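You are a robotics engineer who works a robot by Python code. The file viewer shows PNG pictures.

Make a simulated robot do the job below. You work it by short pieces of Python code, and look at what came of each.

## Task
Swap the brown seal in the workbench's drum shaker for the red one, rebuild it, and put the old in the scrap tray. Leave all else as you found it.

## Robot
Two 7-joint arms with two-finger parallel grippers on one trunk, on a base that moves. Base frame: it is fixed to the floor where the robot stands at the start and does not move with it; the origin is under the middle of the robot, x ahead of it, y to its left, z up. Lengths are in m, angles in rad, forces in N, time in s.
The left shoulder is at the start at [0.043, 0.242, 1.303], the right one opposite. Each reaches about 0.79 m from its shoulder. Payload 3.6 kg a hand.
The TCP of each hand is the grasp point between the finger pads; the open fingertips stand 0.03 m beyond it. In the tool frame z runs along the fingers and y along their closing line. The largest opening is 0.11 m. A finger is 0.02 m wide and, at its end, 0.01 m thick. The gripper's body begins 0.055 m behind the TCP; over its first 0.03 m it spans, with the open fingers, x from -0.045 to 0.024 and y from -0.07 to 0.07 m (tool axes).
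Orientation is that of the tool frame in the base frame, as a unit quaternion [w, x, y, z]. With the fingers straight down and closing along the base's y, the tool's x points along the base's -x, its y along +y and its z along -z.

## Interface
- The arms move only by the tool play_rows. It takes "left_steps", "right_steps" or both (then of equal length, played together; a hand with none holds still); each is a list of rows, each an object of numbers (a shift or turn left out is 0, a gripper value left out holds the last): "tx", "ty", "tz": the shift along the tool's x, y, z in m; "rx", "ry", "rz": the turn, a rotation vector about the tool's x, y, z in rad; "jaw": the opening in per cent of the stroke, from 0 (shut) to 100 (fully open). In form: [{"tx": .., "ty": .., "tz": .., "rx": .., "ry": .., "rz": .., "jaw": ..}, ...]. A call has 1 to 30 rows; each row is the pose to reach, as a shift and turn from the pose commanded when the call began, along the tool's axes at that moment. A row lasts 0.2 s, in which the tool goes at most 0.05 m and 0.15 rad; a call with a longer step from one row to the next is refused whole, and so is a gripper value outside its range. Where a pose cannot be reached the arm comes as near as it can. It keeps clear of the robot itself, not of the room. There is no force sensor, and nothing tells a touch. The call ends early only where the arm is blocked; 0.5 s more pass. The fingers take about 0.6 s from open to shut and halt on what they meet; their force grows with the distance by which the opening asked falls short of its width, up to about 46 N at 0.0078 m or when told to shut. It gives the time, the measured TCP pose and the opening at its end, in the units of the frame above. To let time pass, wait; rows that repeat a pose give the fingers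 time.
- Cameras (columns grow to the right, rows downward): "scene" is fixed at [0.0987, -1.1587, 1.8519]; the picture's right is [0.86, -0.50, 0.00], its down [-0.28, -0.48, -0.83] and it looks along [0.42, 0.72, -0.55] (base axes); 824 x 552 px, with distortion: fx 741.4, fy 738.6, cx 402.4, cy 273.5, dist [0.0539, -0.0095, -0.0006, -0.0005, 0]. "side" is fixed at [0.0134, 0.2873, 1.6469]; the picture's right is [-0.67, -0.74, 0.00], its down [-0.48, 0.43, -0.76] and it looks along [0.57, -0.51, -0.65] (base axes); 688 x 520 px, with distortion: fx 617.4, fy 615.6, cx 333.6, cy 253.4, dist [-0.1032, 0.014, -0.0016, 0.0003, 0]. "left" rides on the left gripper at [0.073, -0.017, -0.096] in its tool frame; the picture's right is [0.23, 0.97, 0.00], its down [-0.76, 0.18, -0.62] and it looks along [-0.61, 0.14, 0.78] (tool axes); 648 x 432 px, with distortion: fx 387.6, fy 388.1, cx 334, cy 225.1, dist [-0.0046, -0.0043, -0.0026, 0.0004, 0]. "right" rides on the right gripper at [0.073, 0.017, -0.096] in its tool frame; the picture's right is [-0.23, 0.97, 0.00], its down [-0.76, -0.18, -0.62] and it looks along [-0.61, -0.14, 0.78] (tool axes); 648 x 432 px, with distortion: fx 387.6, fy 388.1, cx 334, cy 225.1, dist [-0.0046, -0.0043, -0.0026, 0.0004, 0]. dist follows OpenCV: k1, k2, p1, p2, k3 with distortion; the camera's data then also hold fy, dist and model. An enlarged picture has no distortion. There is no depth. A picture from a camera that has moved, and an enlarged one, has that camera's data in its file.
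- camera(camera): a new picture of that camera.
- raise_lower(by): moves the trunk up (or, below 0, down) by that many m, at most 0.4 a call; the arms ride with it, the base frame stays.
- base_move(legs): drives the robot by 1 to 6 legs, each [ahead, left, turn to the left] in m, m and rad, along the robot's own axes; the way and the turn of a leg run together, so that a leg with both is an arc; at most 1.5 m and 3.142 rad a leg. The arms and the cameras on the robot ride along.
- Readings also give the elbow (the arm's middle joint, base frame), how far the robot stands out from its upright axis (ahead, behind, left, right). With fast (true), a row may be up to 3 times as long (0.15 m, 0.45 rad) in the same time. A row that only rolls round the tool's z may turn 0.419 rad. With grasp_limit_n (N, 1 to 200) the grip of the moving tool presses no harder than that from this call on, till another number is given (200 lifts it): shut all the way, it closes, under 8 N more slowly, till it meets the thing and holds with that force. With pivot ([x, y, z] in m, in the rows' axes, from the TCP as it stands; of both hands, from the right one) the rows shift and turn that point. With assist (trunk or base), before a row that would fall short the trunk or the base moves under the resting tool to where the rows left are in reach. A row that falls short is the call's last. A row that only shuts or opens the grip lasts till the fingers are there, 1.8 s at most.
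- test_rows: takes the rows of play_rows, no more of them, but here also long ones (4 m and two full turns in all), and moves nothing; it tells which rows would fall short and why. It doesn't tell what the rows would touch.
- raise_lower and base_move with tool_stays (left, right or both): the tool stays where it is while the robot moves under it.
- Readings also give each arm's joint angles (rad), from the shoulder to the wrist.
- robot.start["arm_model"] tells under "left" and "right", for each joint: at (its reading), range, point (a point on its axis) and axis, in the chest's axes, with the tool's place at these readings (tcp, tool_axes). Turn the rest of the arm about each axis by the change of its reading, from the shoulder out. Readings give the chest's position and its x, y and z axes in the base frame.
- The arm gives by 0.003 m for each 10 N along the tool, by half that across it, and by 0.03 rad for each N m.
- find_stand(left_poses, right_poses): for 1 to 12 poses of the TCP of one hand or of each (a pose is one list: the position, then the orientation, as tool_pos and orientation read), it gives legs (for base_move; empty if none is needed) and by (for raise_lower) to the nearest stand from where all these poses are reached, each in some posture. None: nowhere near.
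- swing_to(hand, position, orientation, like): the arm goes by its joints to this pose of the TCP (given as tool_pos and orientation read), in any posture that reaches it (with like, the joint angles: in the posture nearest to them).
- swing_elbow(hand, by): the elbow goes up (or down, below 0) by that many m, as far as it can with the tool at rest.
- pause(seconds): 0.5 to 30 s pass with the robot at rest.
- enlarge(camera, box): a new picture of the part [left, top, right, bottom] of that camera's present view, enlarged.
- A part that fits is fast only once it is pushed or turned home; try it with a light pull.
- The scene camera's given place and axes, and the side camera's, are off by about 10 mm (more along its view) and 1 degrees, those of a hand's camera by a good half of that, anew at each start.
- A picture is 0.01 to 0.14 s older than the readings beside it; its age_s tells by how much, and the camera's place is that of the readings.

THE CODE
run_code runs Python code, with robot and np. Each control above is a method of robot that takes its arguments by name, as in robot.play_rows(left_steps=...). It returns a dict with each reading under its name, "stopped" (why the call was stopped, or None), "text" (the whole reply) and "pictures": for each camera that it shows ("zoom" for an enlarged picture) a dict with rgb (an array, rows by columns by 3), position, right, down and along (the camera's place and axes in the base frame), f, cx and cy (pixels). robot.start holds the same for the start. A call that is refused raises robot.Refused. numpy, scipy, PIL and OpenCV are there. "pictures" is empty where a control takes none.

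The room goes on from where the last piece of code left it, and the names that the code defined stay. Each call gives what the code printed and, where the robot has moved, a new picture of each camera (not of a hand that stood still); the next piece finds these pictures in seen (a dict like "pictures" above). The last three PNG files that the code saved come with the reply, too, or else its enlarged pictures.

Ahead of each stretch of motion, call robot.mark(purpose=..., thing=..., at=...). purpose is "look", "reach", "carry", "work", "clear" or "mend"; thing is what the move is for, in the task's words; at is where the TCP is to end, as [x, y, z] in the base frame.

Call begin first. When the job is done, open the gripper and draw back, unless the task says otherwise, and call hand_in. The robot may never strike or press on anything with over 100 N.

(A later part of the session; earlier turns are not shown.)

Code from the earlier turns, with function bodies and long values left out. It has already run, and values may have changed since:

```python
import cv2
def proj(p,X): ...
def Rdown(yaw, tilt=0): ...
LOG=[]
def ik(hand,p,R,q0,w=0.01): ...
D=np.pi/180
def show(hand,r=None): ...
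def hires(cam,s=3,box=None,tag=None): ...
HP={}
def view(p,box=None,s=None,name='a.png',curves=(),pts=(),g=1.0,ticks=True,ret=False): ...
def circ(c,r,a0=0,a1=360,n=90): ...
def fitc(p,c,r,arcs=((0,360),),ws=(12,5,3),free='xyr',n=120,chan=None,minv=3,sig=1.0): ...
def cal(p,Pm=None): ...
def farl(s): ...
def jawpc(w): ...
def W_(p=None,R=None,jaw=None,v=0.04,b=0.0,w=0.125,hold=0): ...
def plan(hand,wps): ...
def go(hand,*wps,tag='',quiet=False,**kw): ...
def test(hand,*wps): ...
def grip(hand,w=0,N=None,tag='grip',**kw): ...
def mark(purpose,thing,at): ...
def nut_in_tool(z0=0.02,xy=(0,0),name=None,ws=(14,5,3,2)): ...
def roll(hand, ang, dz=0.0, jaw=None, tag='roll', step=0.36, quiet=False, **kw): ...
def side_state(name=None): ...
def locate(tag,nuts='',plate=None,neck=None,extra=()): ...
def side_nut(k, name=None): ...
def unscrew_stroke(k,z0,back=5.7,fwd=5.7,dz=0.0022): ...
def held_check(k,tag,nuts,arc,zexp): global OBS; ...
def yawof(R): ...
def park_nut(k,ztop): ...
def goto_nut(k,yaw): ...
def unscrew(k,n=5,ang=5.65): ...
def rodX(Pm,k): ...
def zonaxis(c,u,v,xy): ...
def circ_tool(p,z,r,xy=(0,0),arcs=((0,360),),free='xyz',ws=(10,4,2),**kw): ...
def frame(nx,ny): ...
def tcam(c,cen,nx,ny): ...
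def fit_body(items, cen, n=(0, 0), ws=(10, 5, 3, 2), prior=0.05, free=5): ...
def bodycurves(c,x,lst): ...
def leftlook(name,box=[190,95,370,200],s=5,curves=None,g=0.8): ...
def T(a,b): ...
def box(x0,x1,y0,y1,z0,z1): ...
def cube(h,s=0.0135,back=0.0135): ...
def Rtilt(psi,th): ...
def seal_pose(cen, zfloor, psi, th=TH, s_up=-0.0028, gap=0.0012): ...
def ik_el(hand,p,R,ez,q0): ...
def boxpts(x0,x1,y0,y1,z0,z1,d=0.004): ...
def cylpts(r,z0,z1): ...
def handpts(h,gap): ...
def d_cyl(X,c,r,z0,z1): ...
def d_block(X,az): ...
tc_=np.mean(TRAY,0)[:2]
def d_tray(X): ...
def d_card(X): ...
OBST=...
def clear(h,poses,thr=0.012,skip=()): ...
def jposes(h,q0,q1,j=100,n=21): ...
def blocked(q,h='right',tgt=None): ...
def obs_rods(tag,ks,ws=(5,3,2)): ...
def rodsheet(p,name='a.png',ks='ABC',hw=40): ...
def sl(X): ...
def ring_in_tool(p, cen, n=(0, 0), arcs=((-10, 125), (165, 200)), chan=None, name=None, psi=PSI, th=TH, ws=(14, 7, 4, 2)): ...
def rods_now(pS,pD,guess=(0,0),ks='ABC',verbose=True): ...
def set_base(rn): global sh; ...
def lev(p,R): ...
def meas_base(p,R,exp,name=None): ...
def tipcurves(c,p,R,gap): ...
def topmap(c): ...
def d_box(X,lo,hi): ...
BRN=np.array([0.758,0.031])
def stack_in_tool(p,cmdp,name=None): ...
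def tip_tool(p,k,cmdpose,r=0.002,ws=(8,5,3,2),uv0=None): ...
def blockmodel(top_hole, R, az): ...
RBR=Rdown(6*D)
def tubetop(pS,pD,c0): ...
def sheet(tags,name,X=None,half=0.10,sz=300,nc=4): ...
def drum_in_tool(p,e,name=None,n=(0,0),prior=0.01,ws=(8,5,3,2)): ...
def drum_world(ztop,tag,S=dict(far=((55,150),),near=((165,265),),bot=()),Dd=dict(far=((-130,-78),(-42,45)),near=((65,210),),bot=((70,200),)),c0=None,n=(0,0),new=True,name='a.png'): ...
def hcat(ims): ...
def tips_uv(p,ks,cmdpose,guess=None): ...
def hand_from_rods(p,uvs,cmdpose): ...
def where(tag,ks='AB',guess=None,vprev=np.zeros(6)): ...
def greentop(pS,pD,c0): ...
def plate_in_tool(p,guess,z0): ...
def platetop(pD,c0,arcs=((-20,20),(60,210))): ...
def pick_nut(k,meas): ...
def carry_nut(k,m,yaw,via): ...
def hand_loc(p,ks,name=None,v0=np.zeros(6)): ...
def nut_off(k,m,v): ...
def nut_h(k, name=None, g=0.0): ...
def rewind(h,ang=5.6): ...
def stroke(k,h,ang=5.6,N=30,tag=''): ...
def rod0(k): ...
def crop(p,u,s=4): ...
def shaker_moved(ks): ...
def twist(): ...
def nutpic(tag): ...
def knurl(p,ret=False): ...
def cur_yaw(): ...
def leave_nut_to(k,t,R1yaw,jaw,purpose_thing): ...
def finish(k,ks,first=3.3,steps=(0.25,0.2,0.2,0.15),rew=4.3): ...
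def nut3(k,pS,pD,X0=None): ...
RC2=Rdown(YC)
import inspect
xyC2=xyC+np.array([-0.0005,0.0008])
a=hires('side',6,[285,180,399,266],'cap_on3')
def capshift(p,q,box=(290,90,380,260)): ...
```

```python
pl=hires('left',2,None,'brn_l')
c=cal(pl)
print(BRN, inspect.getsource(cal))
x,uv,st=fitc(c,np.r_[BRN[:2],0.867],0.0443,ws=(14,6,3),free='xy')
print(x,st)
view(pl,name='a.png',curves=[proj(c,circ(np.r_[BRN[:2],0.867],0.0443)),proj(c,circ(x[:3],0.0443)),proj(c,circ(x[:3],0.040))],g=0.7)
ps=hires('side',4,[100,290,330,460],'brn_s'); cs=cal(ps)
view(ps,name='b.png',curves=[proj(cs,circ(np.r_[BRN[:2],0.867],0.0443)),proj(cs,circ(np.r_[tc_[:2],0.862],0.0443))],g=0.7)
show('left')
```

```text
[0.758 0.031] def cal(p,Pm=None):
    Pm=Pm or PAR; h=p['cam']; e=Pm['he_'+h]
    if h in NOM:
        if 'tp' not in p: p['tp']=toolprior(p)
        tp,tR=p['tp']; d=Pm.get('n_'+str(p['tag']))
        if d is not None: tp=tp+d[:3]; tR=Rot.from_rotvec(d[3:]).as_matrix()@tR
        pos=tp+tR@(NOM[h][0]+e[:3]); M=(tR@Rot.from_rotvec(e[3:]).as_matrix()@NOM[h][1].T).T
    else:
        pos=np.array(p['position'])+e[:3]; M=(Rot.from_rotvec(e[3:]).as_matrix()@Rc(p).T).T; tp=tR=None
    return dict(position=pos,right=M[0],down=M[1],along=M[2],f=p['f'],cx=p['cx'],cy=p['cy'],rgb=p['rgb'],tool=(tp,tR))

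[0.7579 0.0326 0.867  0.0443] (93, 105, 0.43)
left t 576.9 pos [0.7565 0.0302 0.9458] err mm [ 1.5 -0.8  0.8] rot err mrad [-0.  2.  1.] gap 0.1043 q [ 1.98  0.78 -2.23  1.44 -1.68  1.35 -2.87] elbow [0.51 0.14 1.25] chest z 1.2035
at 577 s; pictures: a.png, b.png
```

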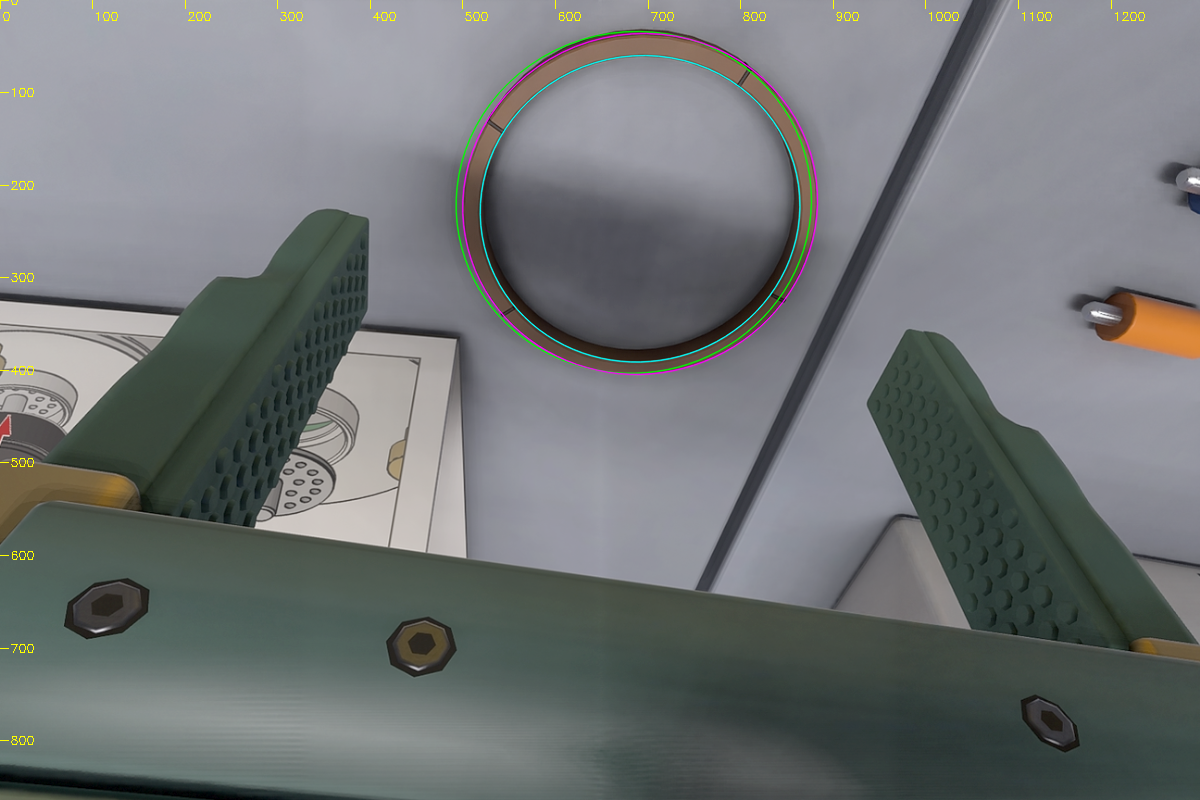

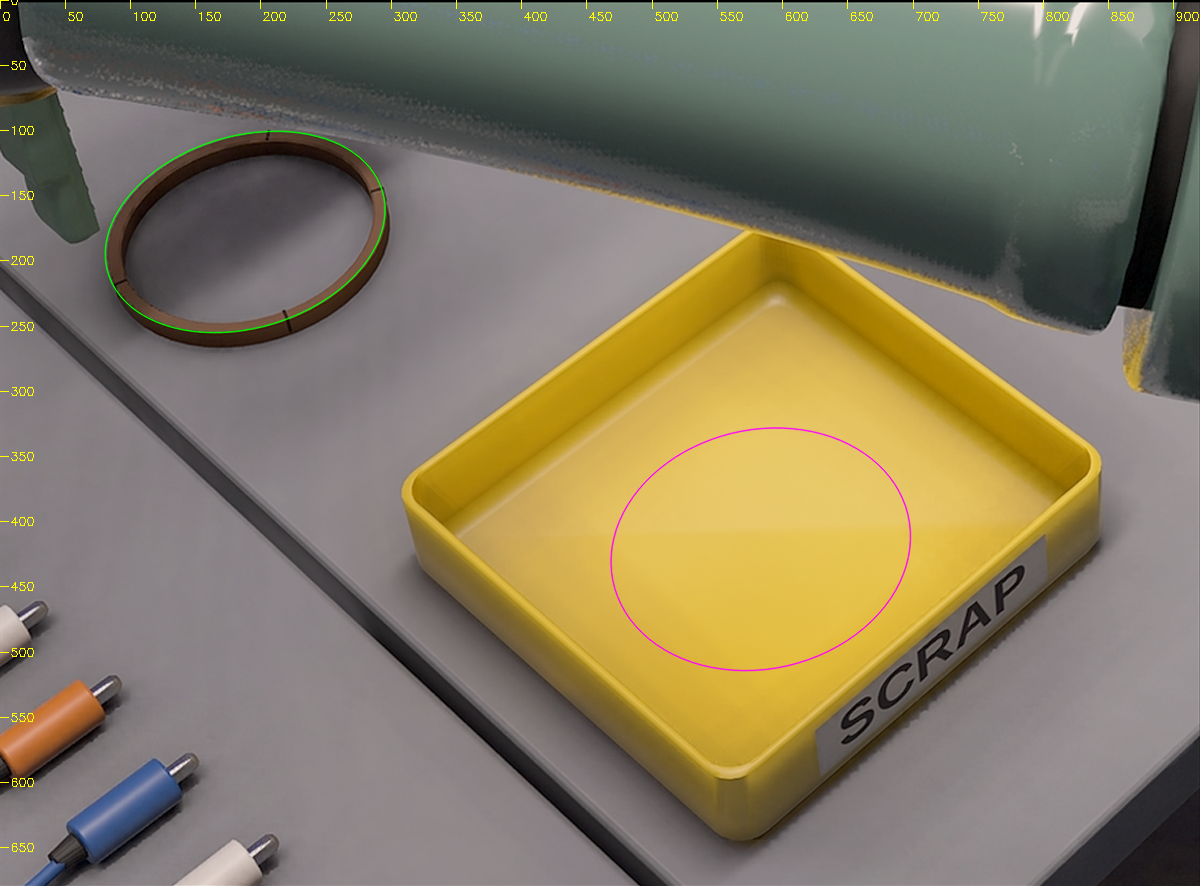

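```python
for i,(tag,s) in enumerate(LOG):
    t=str(tag).lower()
    if any(k in t for k in('red','brown','seal','brn')):
        for j in (i,):
            s=LOG[j][1]
            print(j,tag,s.get('t'),'L',np.round(s['left_tool_pos'],4),s['left_finger_gap'],'R',np.round(s['right_tool_pos'],4),s['right_finger_gap'])
print(OBST if len(str(OBST))<1500 else list(OBST))
pR=np.array([0.60,-0.58,1.13])
wR=[W_(np.r_[xyC2+[0.0004,0],1.115],RC2,jaw=jawpc(0.086),v=0.025,b=0.02),W_(pR,Rdown(-215*D),v=0.045)]
test('right',*wR)
```

```text
109 atseal 262.7 L [ 0.6116 -0.2627  0.8965] 0.0985 R [ 0.6207 -0.65    1.1593] 0.0272
122 preSeal2 289.6 L [ 0.6319 -0.2512  0.9084] 0.0927 R [ 0.6198 -0.6521  1.1609] 0.0273
123 atSeal2 291.1 L [ 0.6311 -0.2737  0.8968] 0.0927 R [ 0.6198 -0.6521  1.1609] 0.0273
125 sealUp1 293.9 L [ 0.6309 -0.2742  0.9184] 0.0883 R [ 0.6197 -0.6521  1.1609] 0.0273
126 sealUp2 296.6 L [ 0.6313 -0.2718  1.0746] 0.0883 R [ 0.6198 -0.652   1.1609] 0.0273
127 brownOver 299.9 L [0.7472 0.0461 0.8969] 0.0883 R [ 0.6197 -0.652   1.161 ] 0.0273
128 brownDown 300.9 L [0.7439 0.0467 0.8832] 0.0883 R [ 0.6198 -0.652   1.161 ] 0.0273
130 preRed 303.7 L [ 0.7199 -0.0892  0.8982] 0.0996 R [ 0.6198 -0.652   1.161 ] 0.0273
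131 atRed 305.7 L [ 0.7211 -0.0922  0.8824] 0.0951 R [ 0.6197 -0.652   1.161 ] 0.0273
133 redTop 309.4 L [ 0.6304 -0.2733  1.0714] 0.088 R [ 0.6197 -0.6522  1.1609] 0.0273
134 redLow 312.1 L [ 0.6303 -0.2734  0.9186] 0.088 R [ 0.6198 -0.6521  1.1609] 0.0273
135 redSeat 314.0 L [ 0.6309 -0.2747  0.8962] 0.0879 R [ 0.6196 -0.652   1.1611] 0.0273
149 preDrum 344.3 L [ 0.7016 -0.0696  0.956 ] 0.1018 R [ 0.6363 -0.6439  1.0443] 0.0221
{'bench': <function <lambda> at 0x7f21813b7420>, 'base': <function <lambda> at 0x7f21813b7c40>, 'stack': <function <lambda> at 0x7f21813b7d80>, 'blockC': <function <lambda> at 0x7f21813fc860>, 'tray': <function d_tray at 0x7f21813b7a60>, 'card': <function d_card at 0x7f21813b6a20>, 'tube': <function <lambda> at 0x7f2181380d60>, 'rodA': <function <lambda> at 0x7f21813fc900>, 'rodB': <function <lambda> at 0x7f21813fcae0>, 'rodC': <function <lambda> at 0x7f21813fccc0>, 'plugs': <function <lambda> at 0x7f21813b4fe0>, 'panel': <function <lambda> at 0x7f21813b4b80>, 'brown': <function <lambda> at 0x7f21813802c0>, 'blockB': <function <lambda> at 0x7f21812094e0>, 'drum': <function <lambda> at 0x7f218136de40>, 'blockA': <function <lambda> at 0x7f2181381300>, 'nutC': <function <lambda> at 0x7f21812eaca0>, 'nutB': <function leave_nut_to.<locals>.<lambda> at 0x7f218120ac00>, 'nutA': <function leave_nut_to.<locals>.<lambda> at 0x7f21812eb2e0>}
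every row is in reach
at 577 s; pictures: scene, side
```

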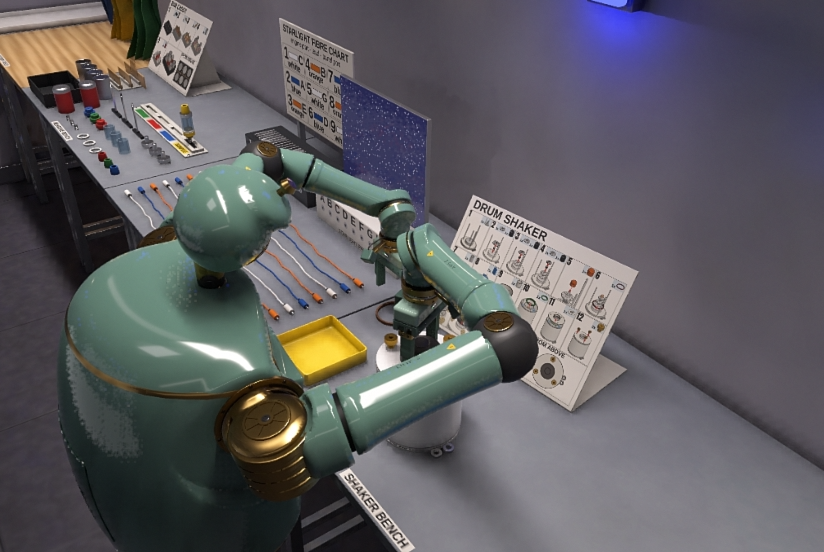

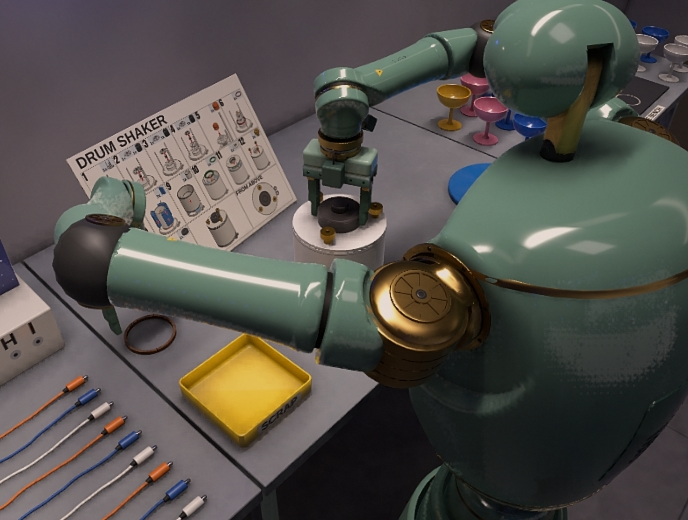

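```python
pR=np.array([0.58,-0.55,1.13])
mark('clear','cap',pR)
go('right',W_(np.r_[xyC2+[0.0008,0],1.0562],RC2,jaw=jawpc(0.085),hold=1),
   W_(np.r_[xyC2+[0.0008,0],1.125],RC2,jaw=jawpc(0.086),v=0.025,b=0.025),W_(pR,Rdown(-225*D),v=0.045),tag='cap left')
a=hires('side',6,[285,180,399,266],'cap_on4')
view(a,name='a.png',g=0.7)
for k in ('cap_on3','D2'):
    print(k,'cap',capshift(HP['cap_on4'],HP[k],(240,110,420,280)),'plate',capshift(HP['cap_on4'],HP[k],(130,340,540,455)),'nut',capshift(HP['cap_on4'],HP[k],(200,290,310,395)))
```

```text
cap left right t 579.8 pos [ 0.5778 -0.5515  1.1298] err mm [-2.2 -1.5 -0.2] rot err mrad [ 1.  2. -0.] gap 0.0848 q [ 2.22  1.06 -1.72  2.21 -1.88  2.04  1.24] elbow [ 0.43 -0.8   1.28] chest z 1.2038
cap_on3 cap (array([1.57, 1.1 ], dtype=float32), 0.244) plate (array([0.48, 0.18], dtype=float32), 0.986) nut (array([ 0.48, -0.5 ], dtype=float32), 0.961)
D2 cap (array([1.64, 4.32], dtype=float32), 0.645) plate (array([1.67, 4.55], dtype=float32), 0.985) nut (array([1.62, 2.84], dtype=float32), 0.965)
at 580 s; pictures: scene, right, side, a.png
```

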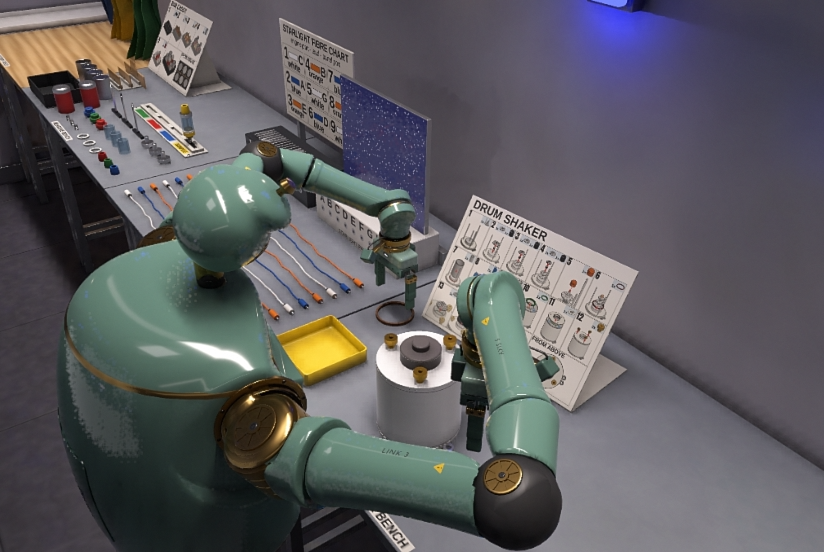

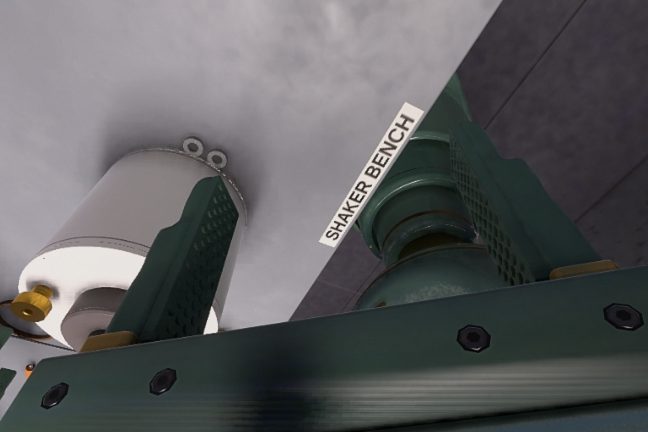

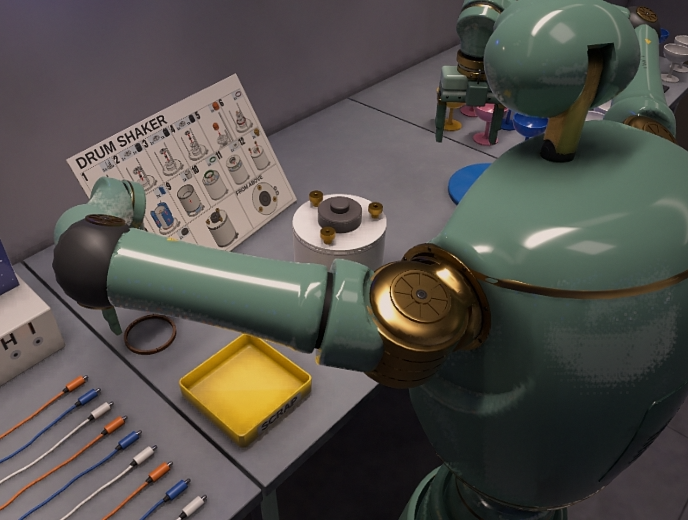

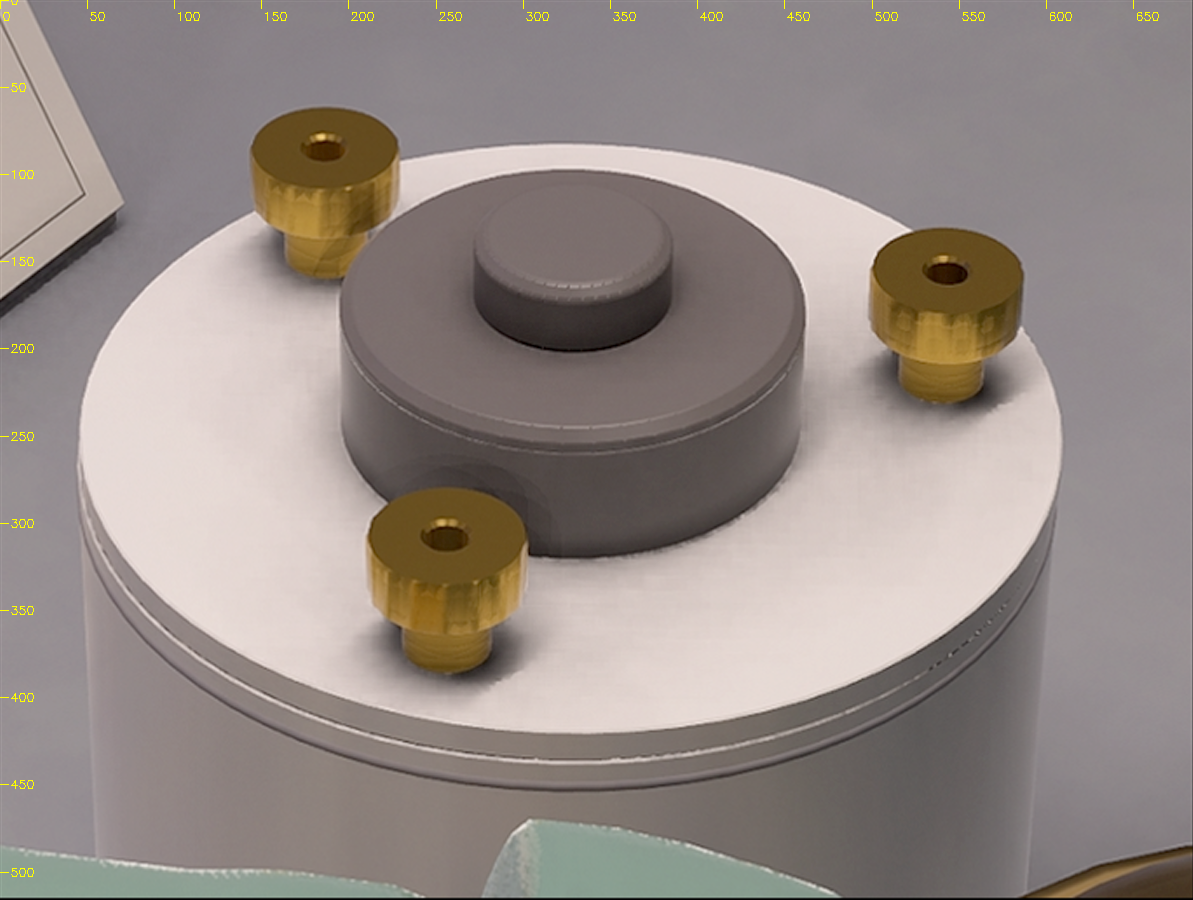

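```python
pl=hires('left',2,None,'brn_l2'); c=cal(pl)
x,uv,st=fitc(c,np.r_[0.7579,0.0326,0.867],0.0443,ws=(8,5,3),free='xy'); x2,_,st2=fitc(c,x[:3],0.0443,ws=(4,3),free='xyz')
print(x,st,x2,st2, 'tool',c['tool'][0], 'ring-tool',x[:3]-c['tool'][0])
pG=np.array([0.7572,0.0328,0.8915]); pT=np.r_[tc_[:2],0.8965]
wl=[W_(pG,RBR,v=0.02),W_(pG+[0,0,0.06],RBR,v=0.025,b=0.025),W_(pT+[0,0,0.057],RBR,b=0.025),W_(pT,RBR,v=0.02)]
test('left',*wl)
clear('left',plan('left',[W_(pG,RBR,v=0.02),W_(None,None,jaw=jawpc(0.088))]+wl[1:]),thr=0.03,skip=('brown','blockA','blockB','blockC','tube','drum','nutA','nutB','nutC'))
print(tc_)
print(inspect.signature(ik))
```

```text
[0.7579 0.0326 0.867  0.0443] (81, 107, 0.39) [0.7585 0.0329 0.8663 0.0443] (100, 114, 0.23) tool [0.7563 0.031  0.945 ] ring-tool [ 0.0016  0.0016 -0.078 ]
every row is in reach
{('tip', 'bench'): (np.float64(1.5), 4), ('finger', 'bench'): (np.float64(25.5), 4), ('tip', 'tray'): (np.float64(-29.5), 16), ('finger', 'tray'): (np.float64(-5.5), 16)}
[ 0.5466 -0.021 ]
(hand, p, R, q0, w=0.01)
at 580 s; pictures: scene, side, 2442_zoom.png, 2443_zoom.png, 2444_zoom.png
```

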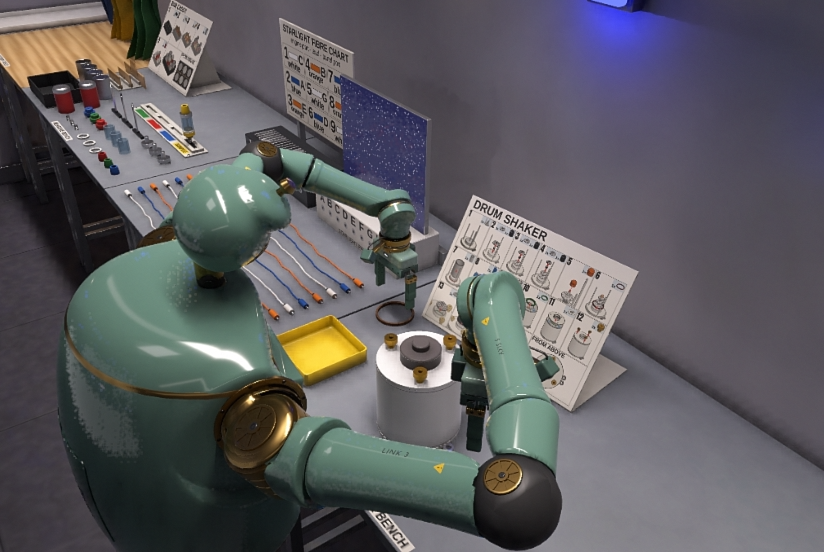

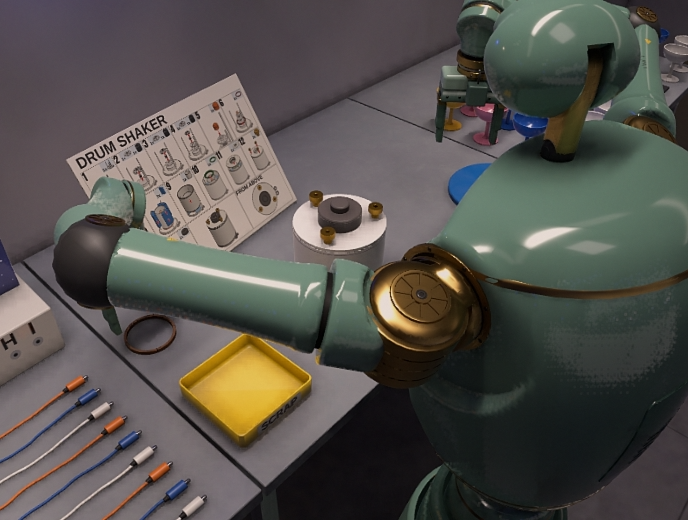

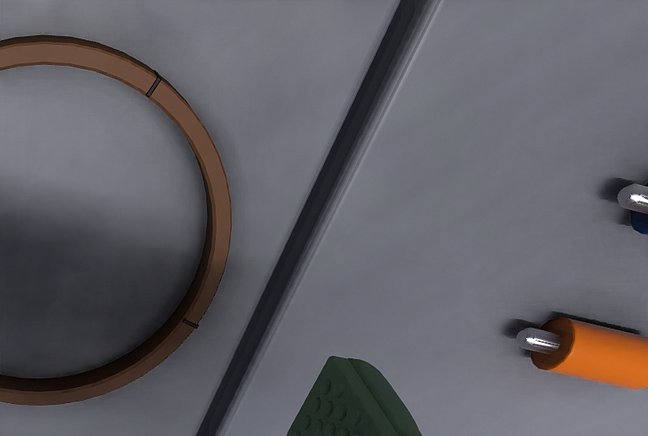

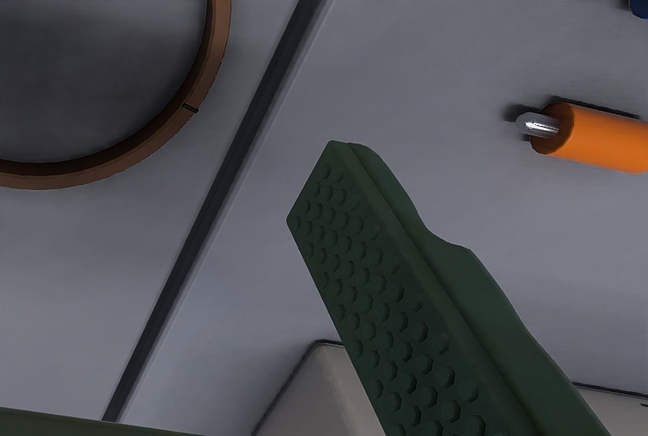

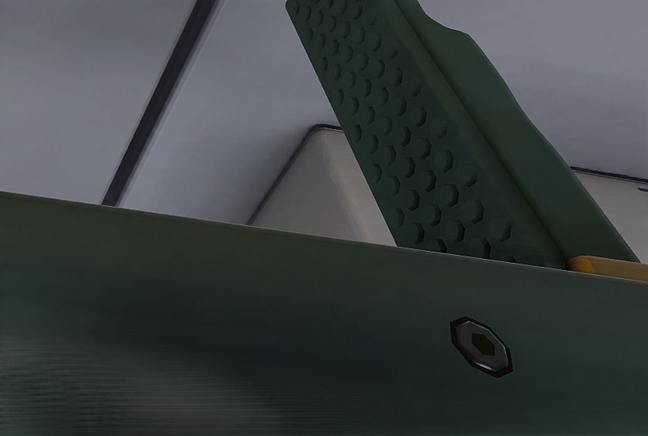

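```python
pG=np.array([0.7575,0.0329,0.8915])
mark('reach','brown seal',pG)
go('left',W_(pG+[0,0,0.012],RBR,jaw=jawpc(0.099),v=0.02,b=0.004),W_(pG,RBR,v=0.007),tag='atBrown')
pl=hires('left',2,None,'brn_l3'); c=cal(pl)
x,uv,st=fitc(c,np.r_[0.7585,0.0329,0.8665],0.0443,arcs=((-60,60),(120,240)),ws=(12,6,3),free='xyz')
print(x,st,'ring-tool',x[:3]-c['tool'][0])
view(pl,name='a.png',curves=[proj(c,circ(x[:3],0.0443)),proj(c,circ(x[:3],0.040))],g=0.7)
ps=hires('side',6,[95,290,209,376],'brn_s3'); view(ps,name='b.png',g=0.7)
pc=hires('scene',6,[330,262,467,354],'brn_c3'); view(pc,name='c.png',g=0.7)
```

```text
atBrown left t 581.3 pos [0.7578 0.0319 0.8915] err mm [ 0.3 -1.   0. ] rot err mrad [-0.  4. -3.] gap 0.0983 q [ 1.84  0.74 -2.22  1.36 -1.67  1.25 -2.86] elbow [0.52 0.14 1.22] chest z 1.2038
[0.7578 0.032  0.8666 0.0443] (74, 77, 0.19) ring-tool [-0.0003 -0.0008 -0.0249]
at 581 s; pictures: scene, left, side, a.png, b.png, c.png
```

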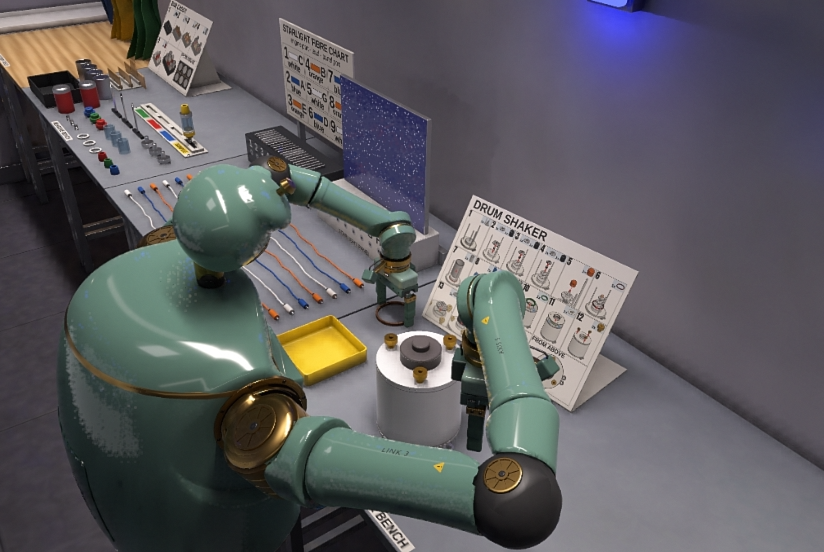

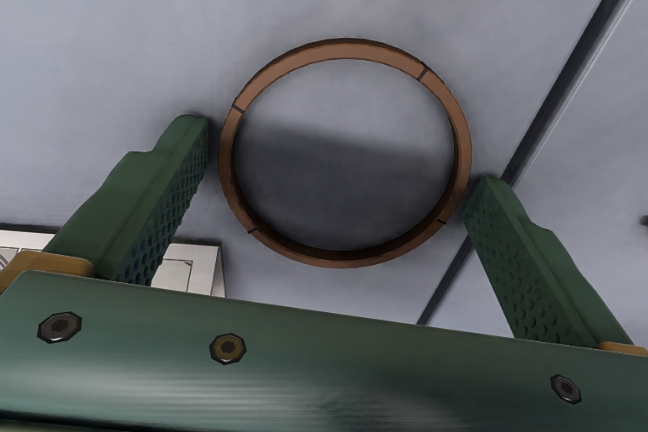

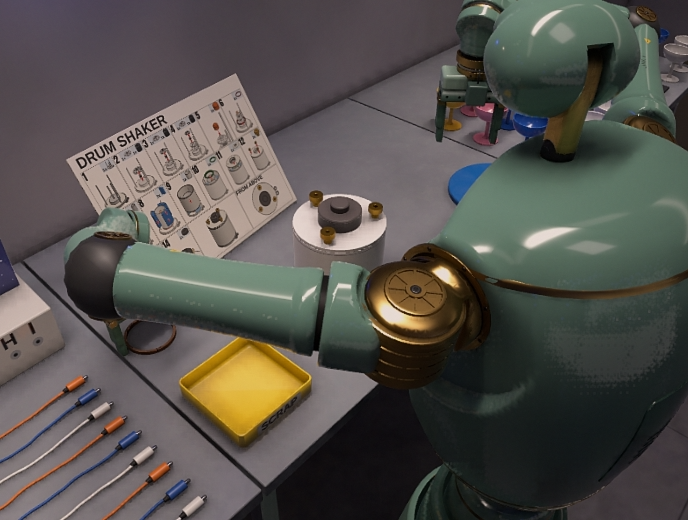

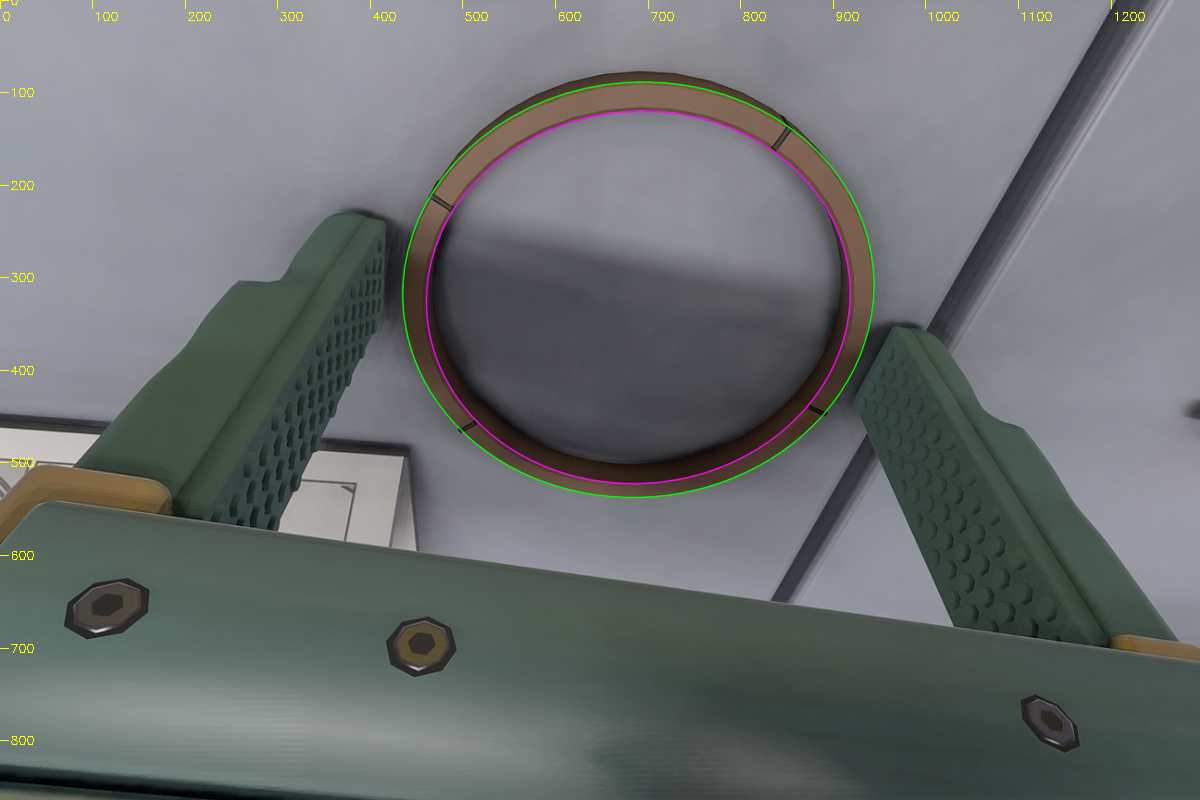

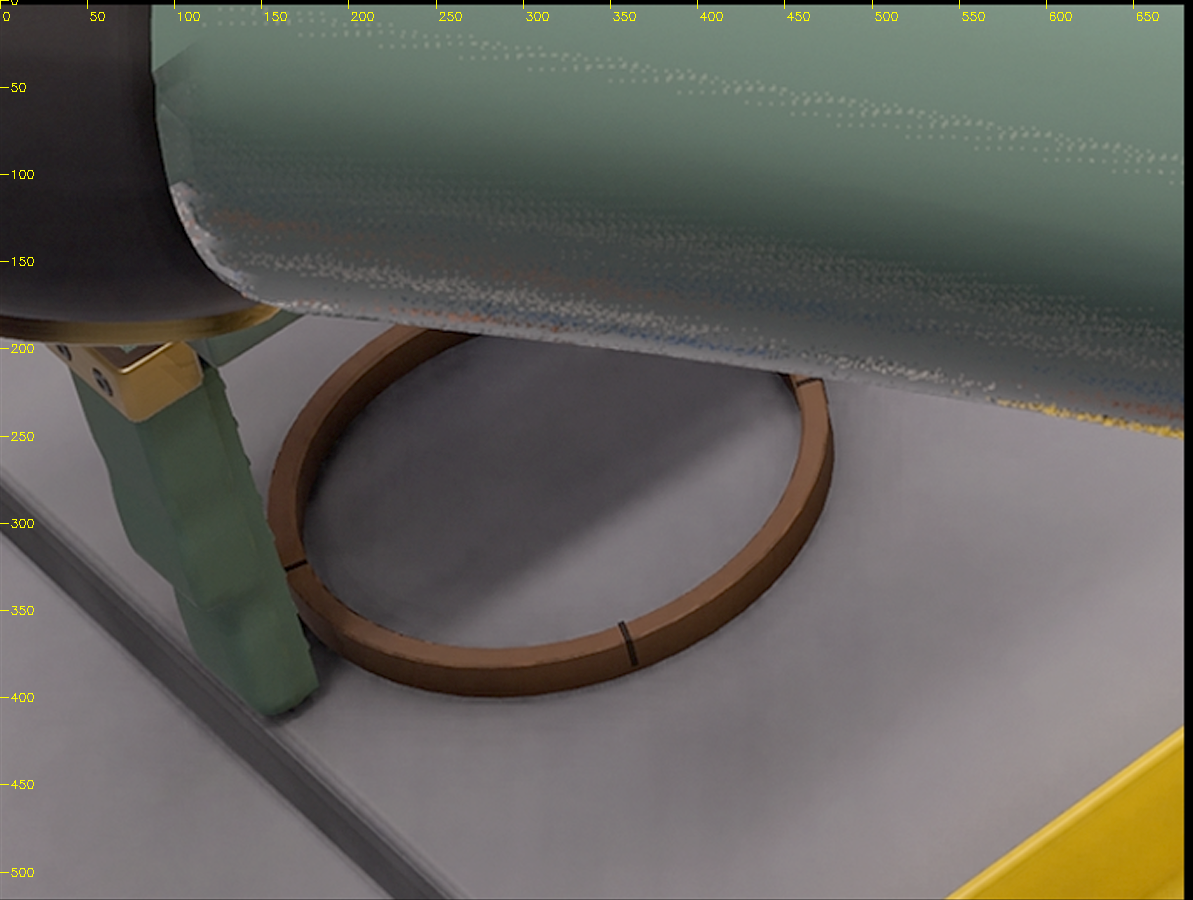

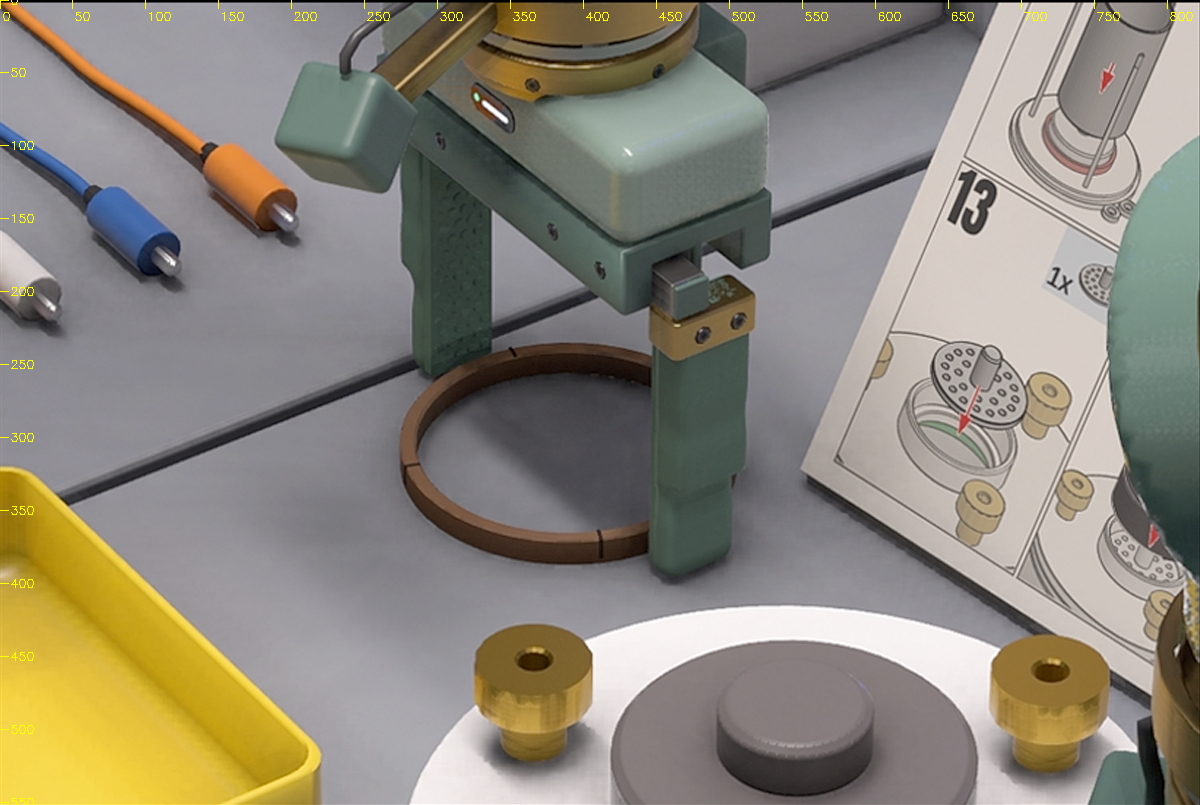

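```python
r=grip('left',0,N=15,tag='gripBrown')
gap=r['left_finger_gap']
assert 0.083<gap<0.091, gap
RT=Rdown(45*D); pT=np.r_[tc_[:2],0.8965]
mark('carry','brown seal',pT)
wl=[W_(pG+[-0.003,0,0.065],RBR,v=0.022,b=0.03),W_(pT+[0,0,0.062],RT,v=0.04,b=0.02),W_(pT+[0,0,0.035],RT,v=0.025)]
test('left',*wl,W_(pT,RT,v=0.02))
go('left',*wl,tag='brownOverTray')
pl=hires('left',2,None,'brn_l4'); c=cal(pl)
x,uv,st=fitc(c,c['tool'][0]+[0,0,-0.025],0.0443,arcs=((0,90),(180,270)),ws=(12,6,3),free='xyz')
print(x,st,'ring-tool',x[:3]-c['tool'][0])
trc=np.array([(0.610,0.057),(0.624,-0.084),(0.483,-0.099),(0.469,0.042),(0.610,0.057)])
view(pl,name='a.png',curves=[proj(c,circ(x[:3],0.0443)),proj(c,np.c_[trc,np.full(5,0.895)]),proj(c,circ(np.r_[x[:2],0.862],0.0443))],g=0.7)
```

```text
gripBrown left t 582.5 pos [0.7582 0.0318 0.8919] err mm [ 0.7 -1.1  0.4] rot err mrad [-4.  4. -1.] gap 0.0882 q [ 1.84  0.75 -2.22  1.36 -1.67  1.25 -2.86] elbow [0.52 0.14 1.22] chest z 1.2038
every row is in reach
brownOverTray left t 585.1 pos [ 0.5487 -0.0223  0.9323] err mm [ 2.1 -1.3  0.8] rot err mrad [0. 0. 3.] gap 0.0881 q [ 1.93  1.17 -2.15  2.35 -2.2   1.48 -1.59] elbow [0.42 0.22 1.22] chest z 1.2057
[ 0.547  -0.0224  0.9087  0.0443] (43, 48, 0.41) ring-tool [-0.0013 -0.0015 -0.0231]
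at 585 s; pictures: scene, left, side, a.png
```

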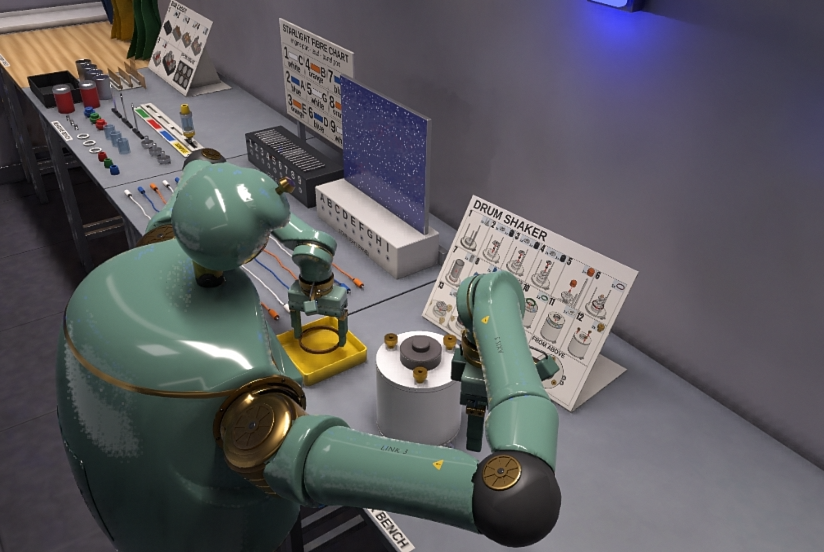

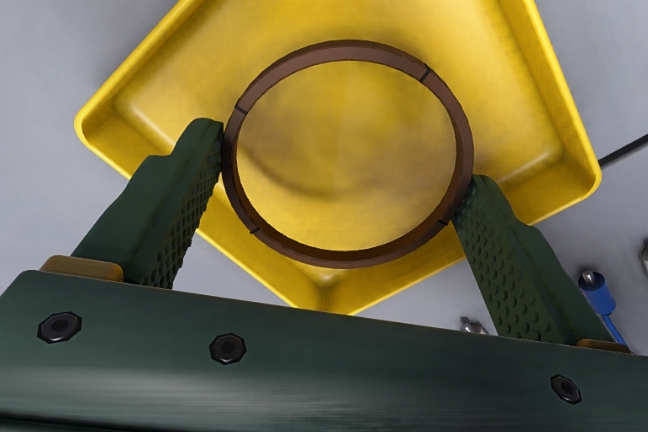

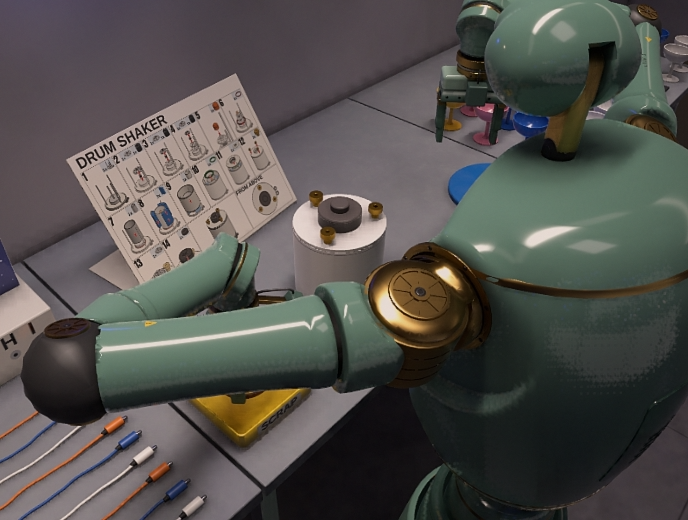

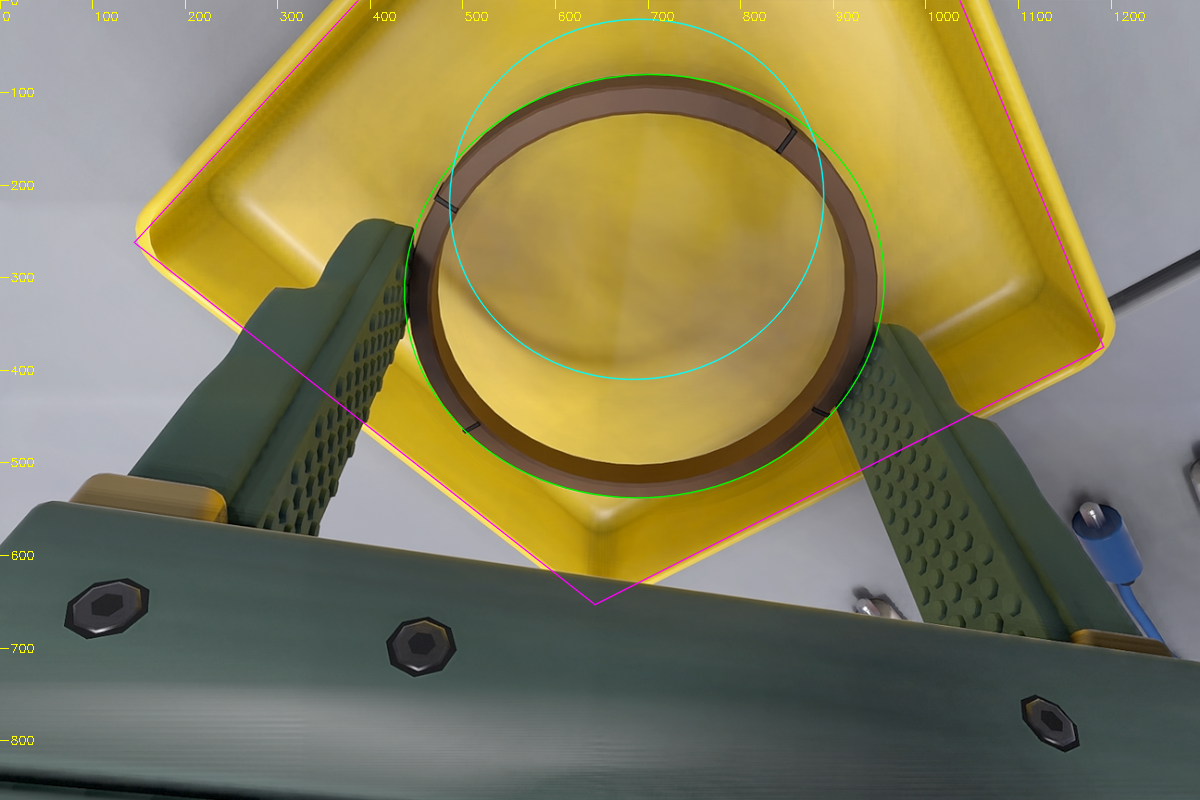

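```python
pT=np.r_[tc_[:2],0.8952]
mark('carry','brown seal',pT)
go('left',W_(pT+[0,0,0.008],RT,v=0.02,b=0.003),W_(pT,RT,v=0.006),tag='brownInTray')
pl=hires('left',2,None,'brn_l5'); view(pl,name='a.png',g=0.7)
pc=hires('scene',6,[255,290,392,382],'brn_c5'); view(pc,name='b.png',g=0.7)
pL=np.array([0.52,0.10,1.10])
test('left',W_(pT+[0,0,0.09],RT,v=0.03,b=0.04),W_(pL,RT,v=0.045))
```

```text
brownInTray left t 586.2 pos [ 0.5478 -0.0201  0.8963] err mm [1.2 0.9 1.1] rot err mrad [-1.  2. -1.] gap 0.0881 q [ 1.83  1.14 -2.18  2.31 -2.27  1.39 -1.53] elbow [0.43 0.21 1.21] chest z 1.2057
every row is in reach
at 586 s; pictures: scene, left, side, a.png, b.png
```

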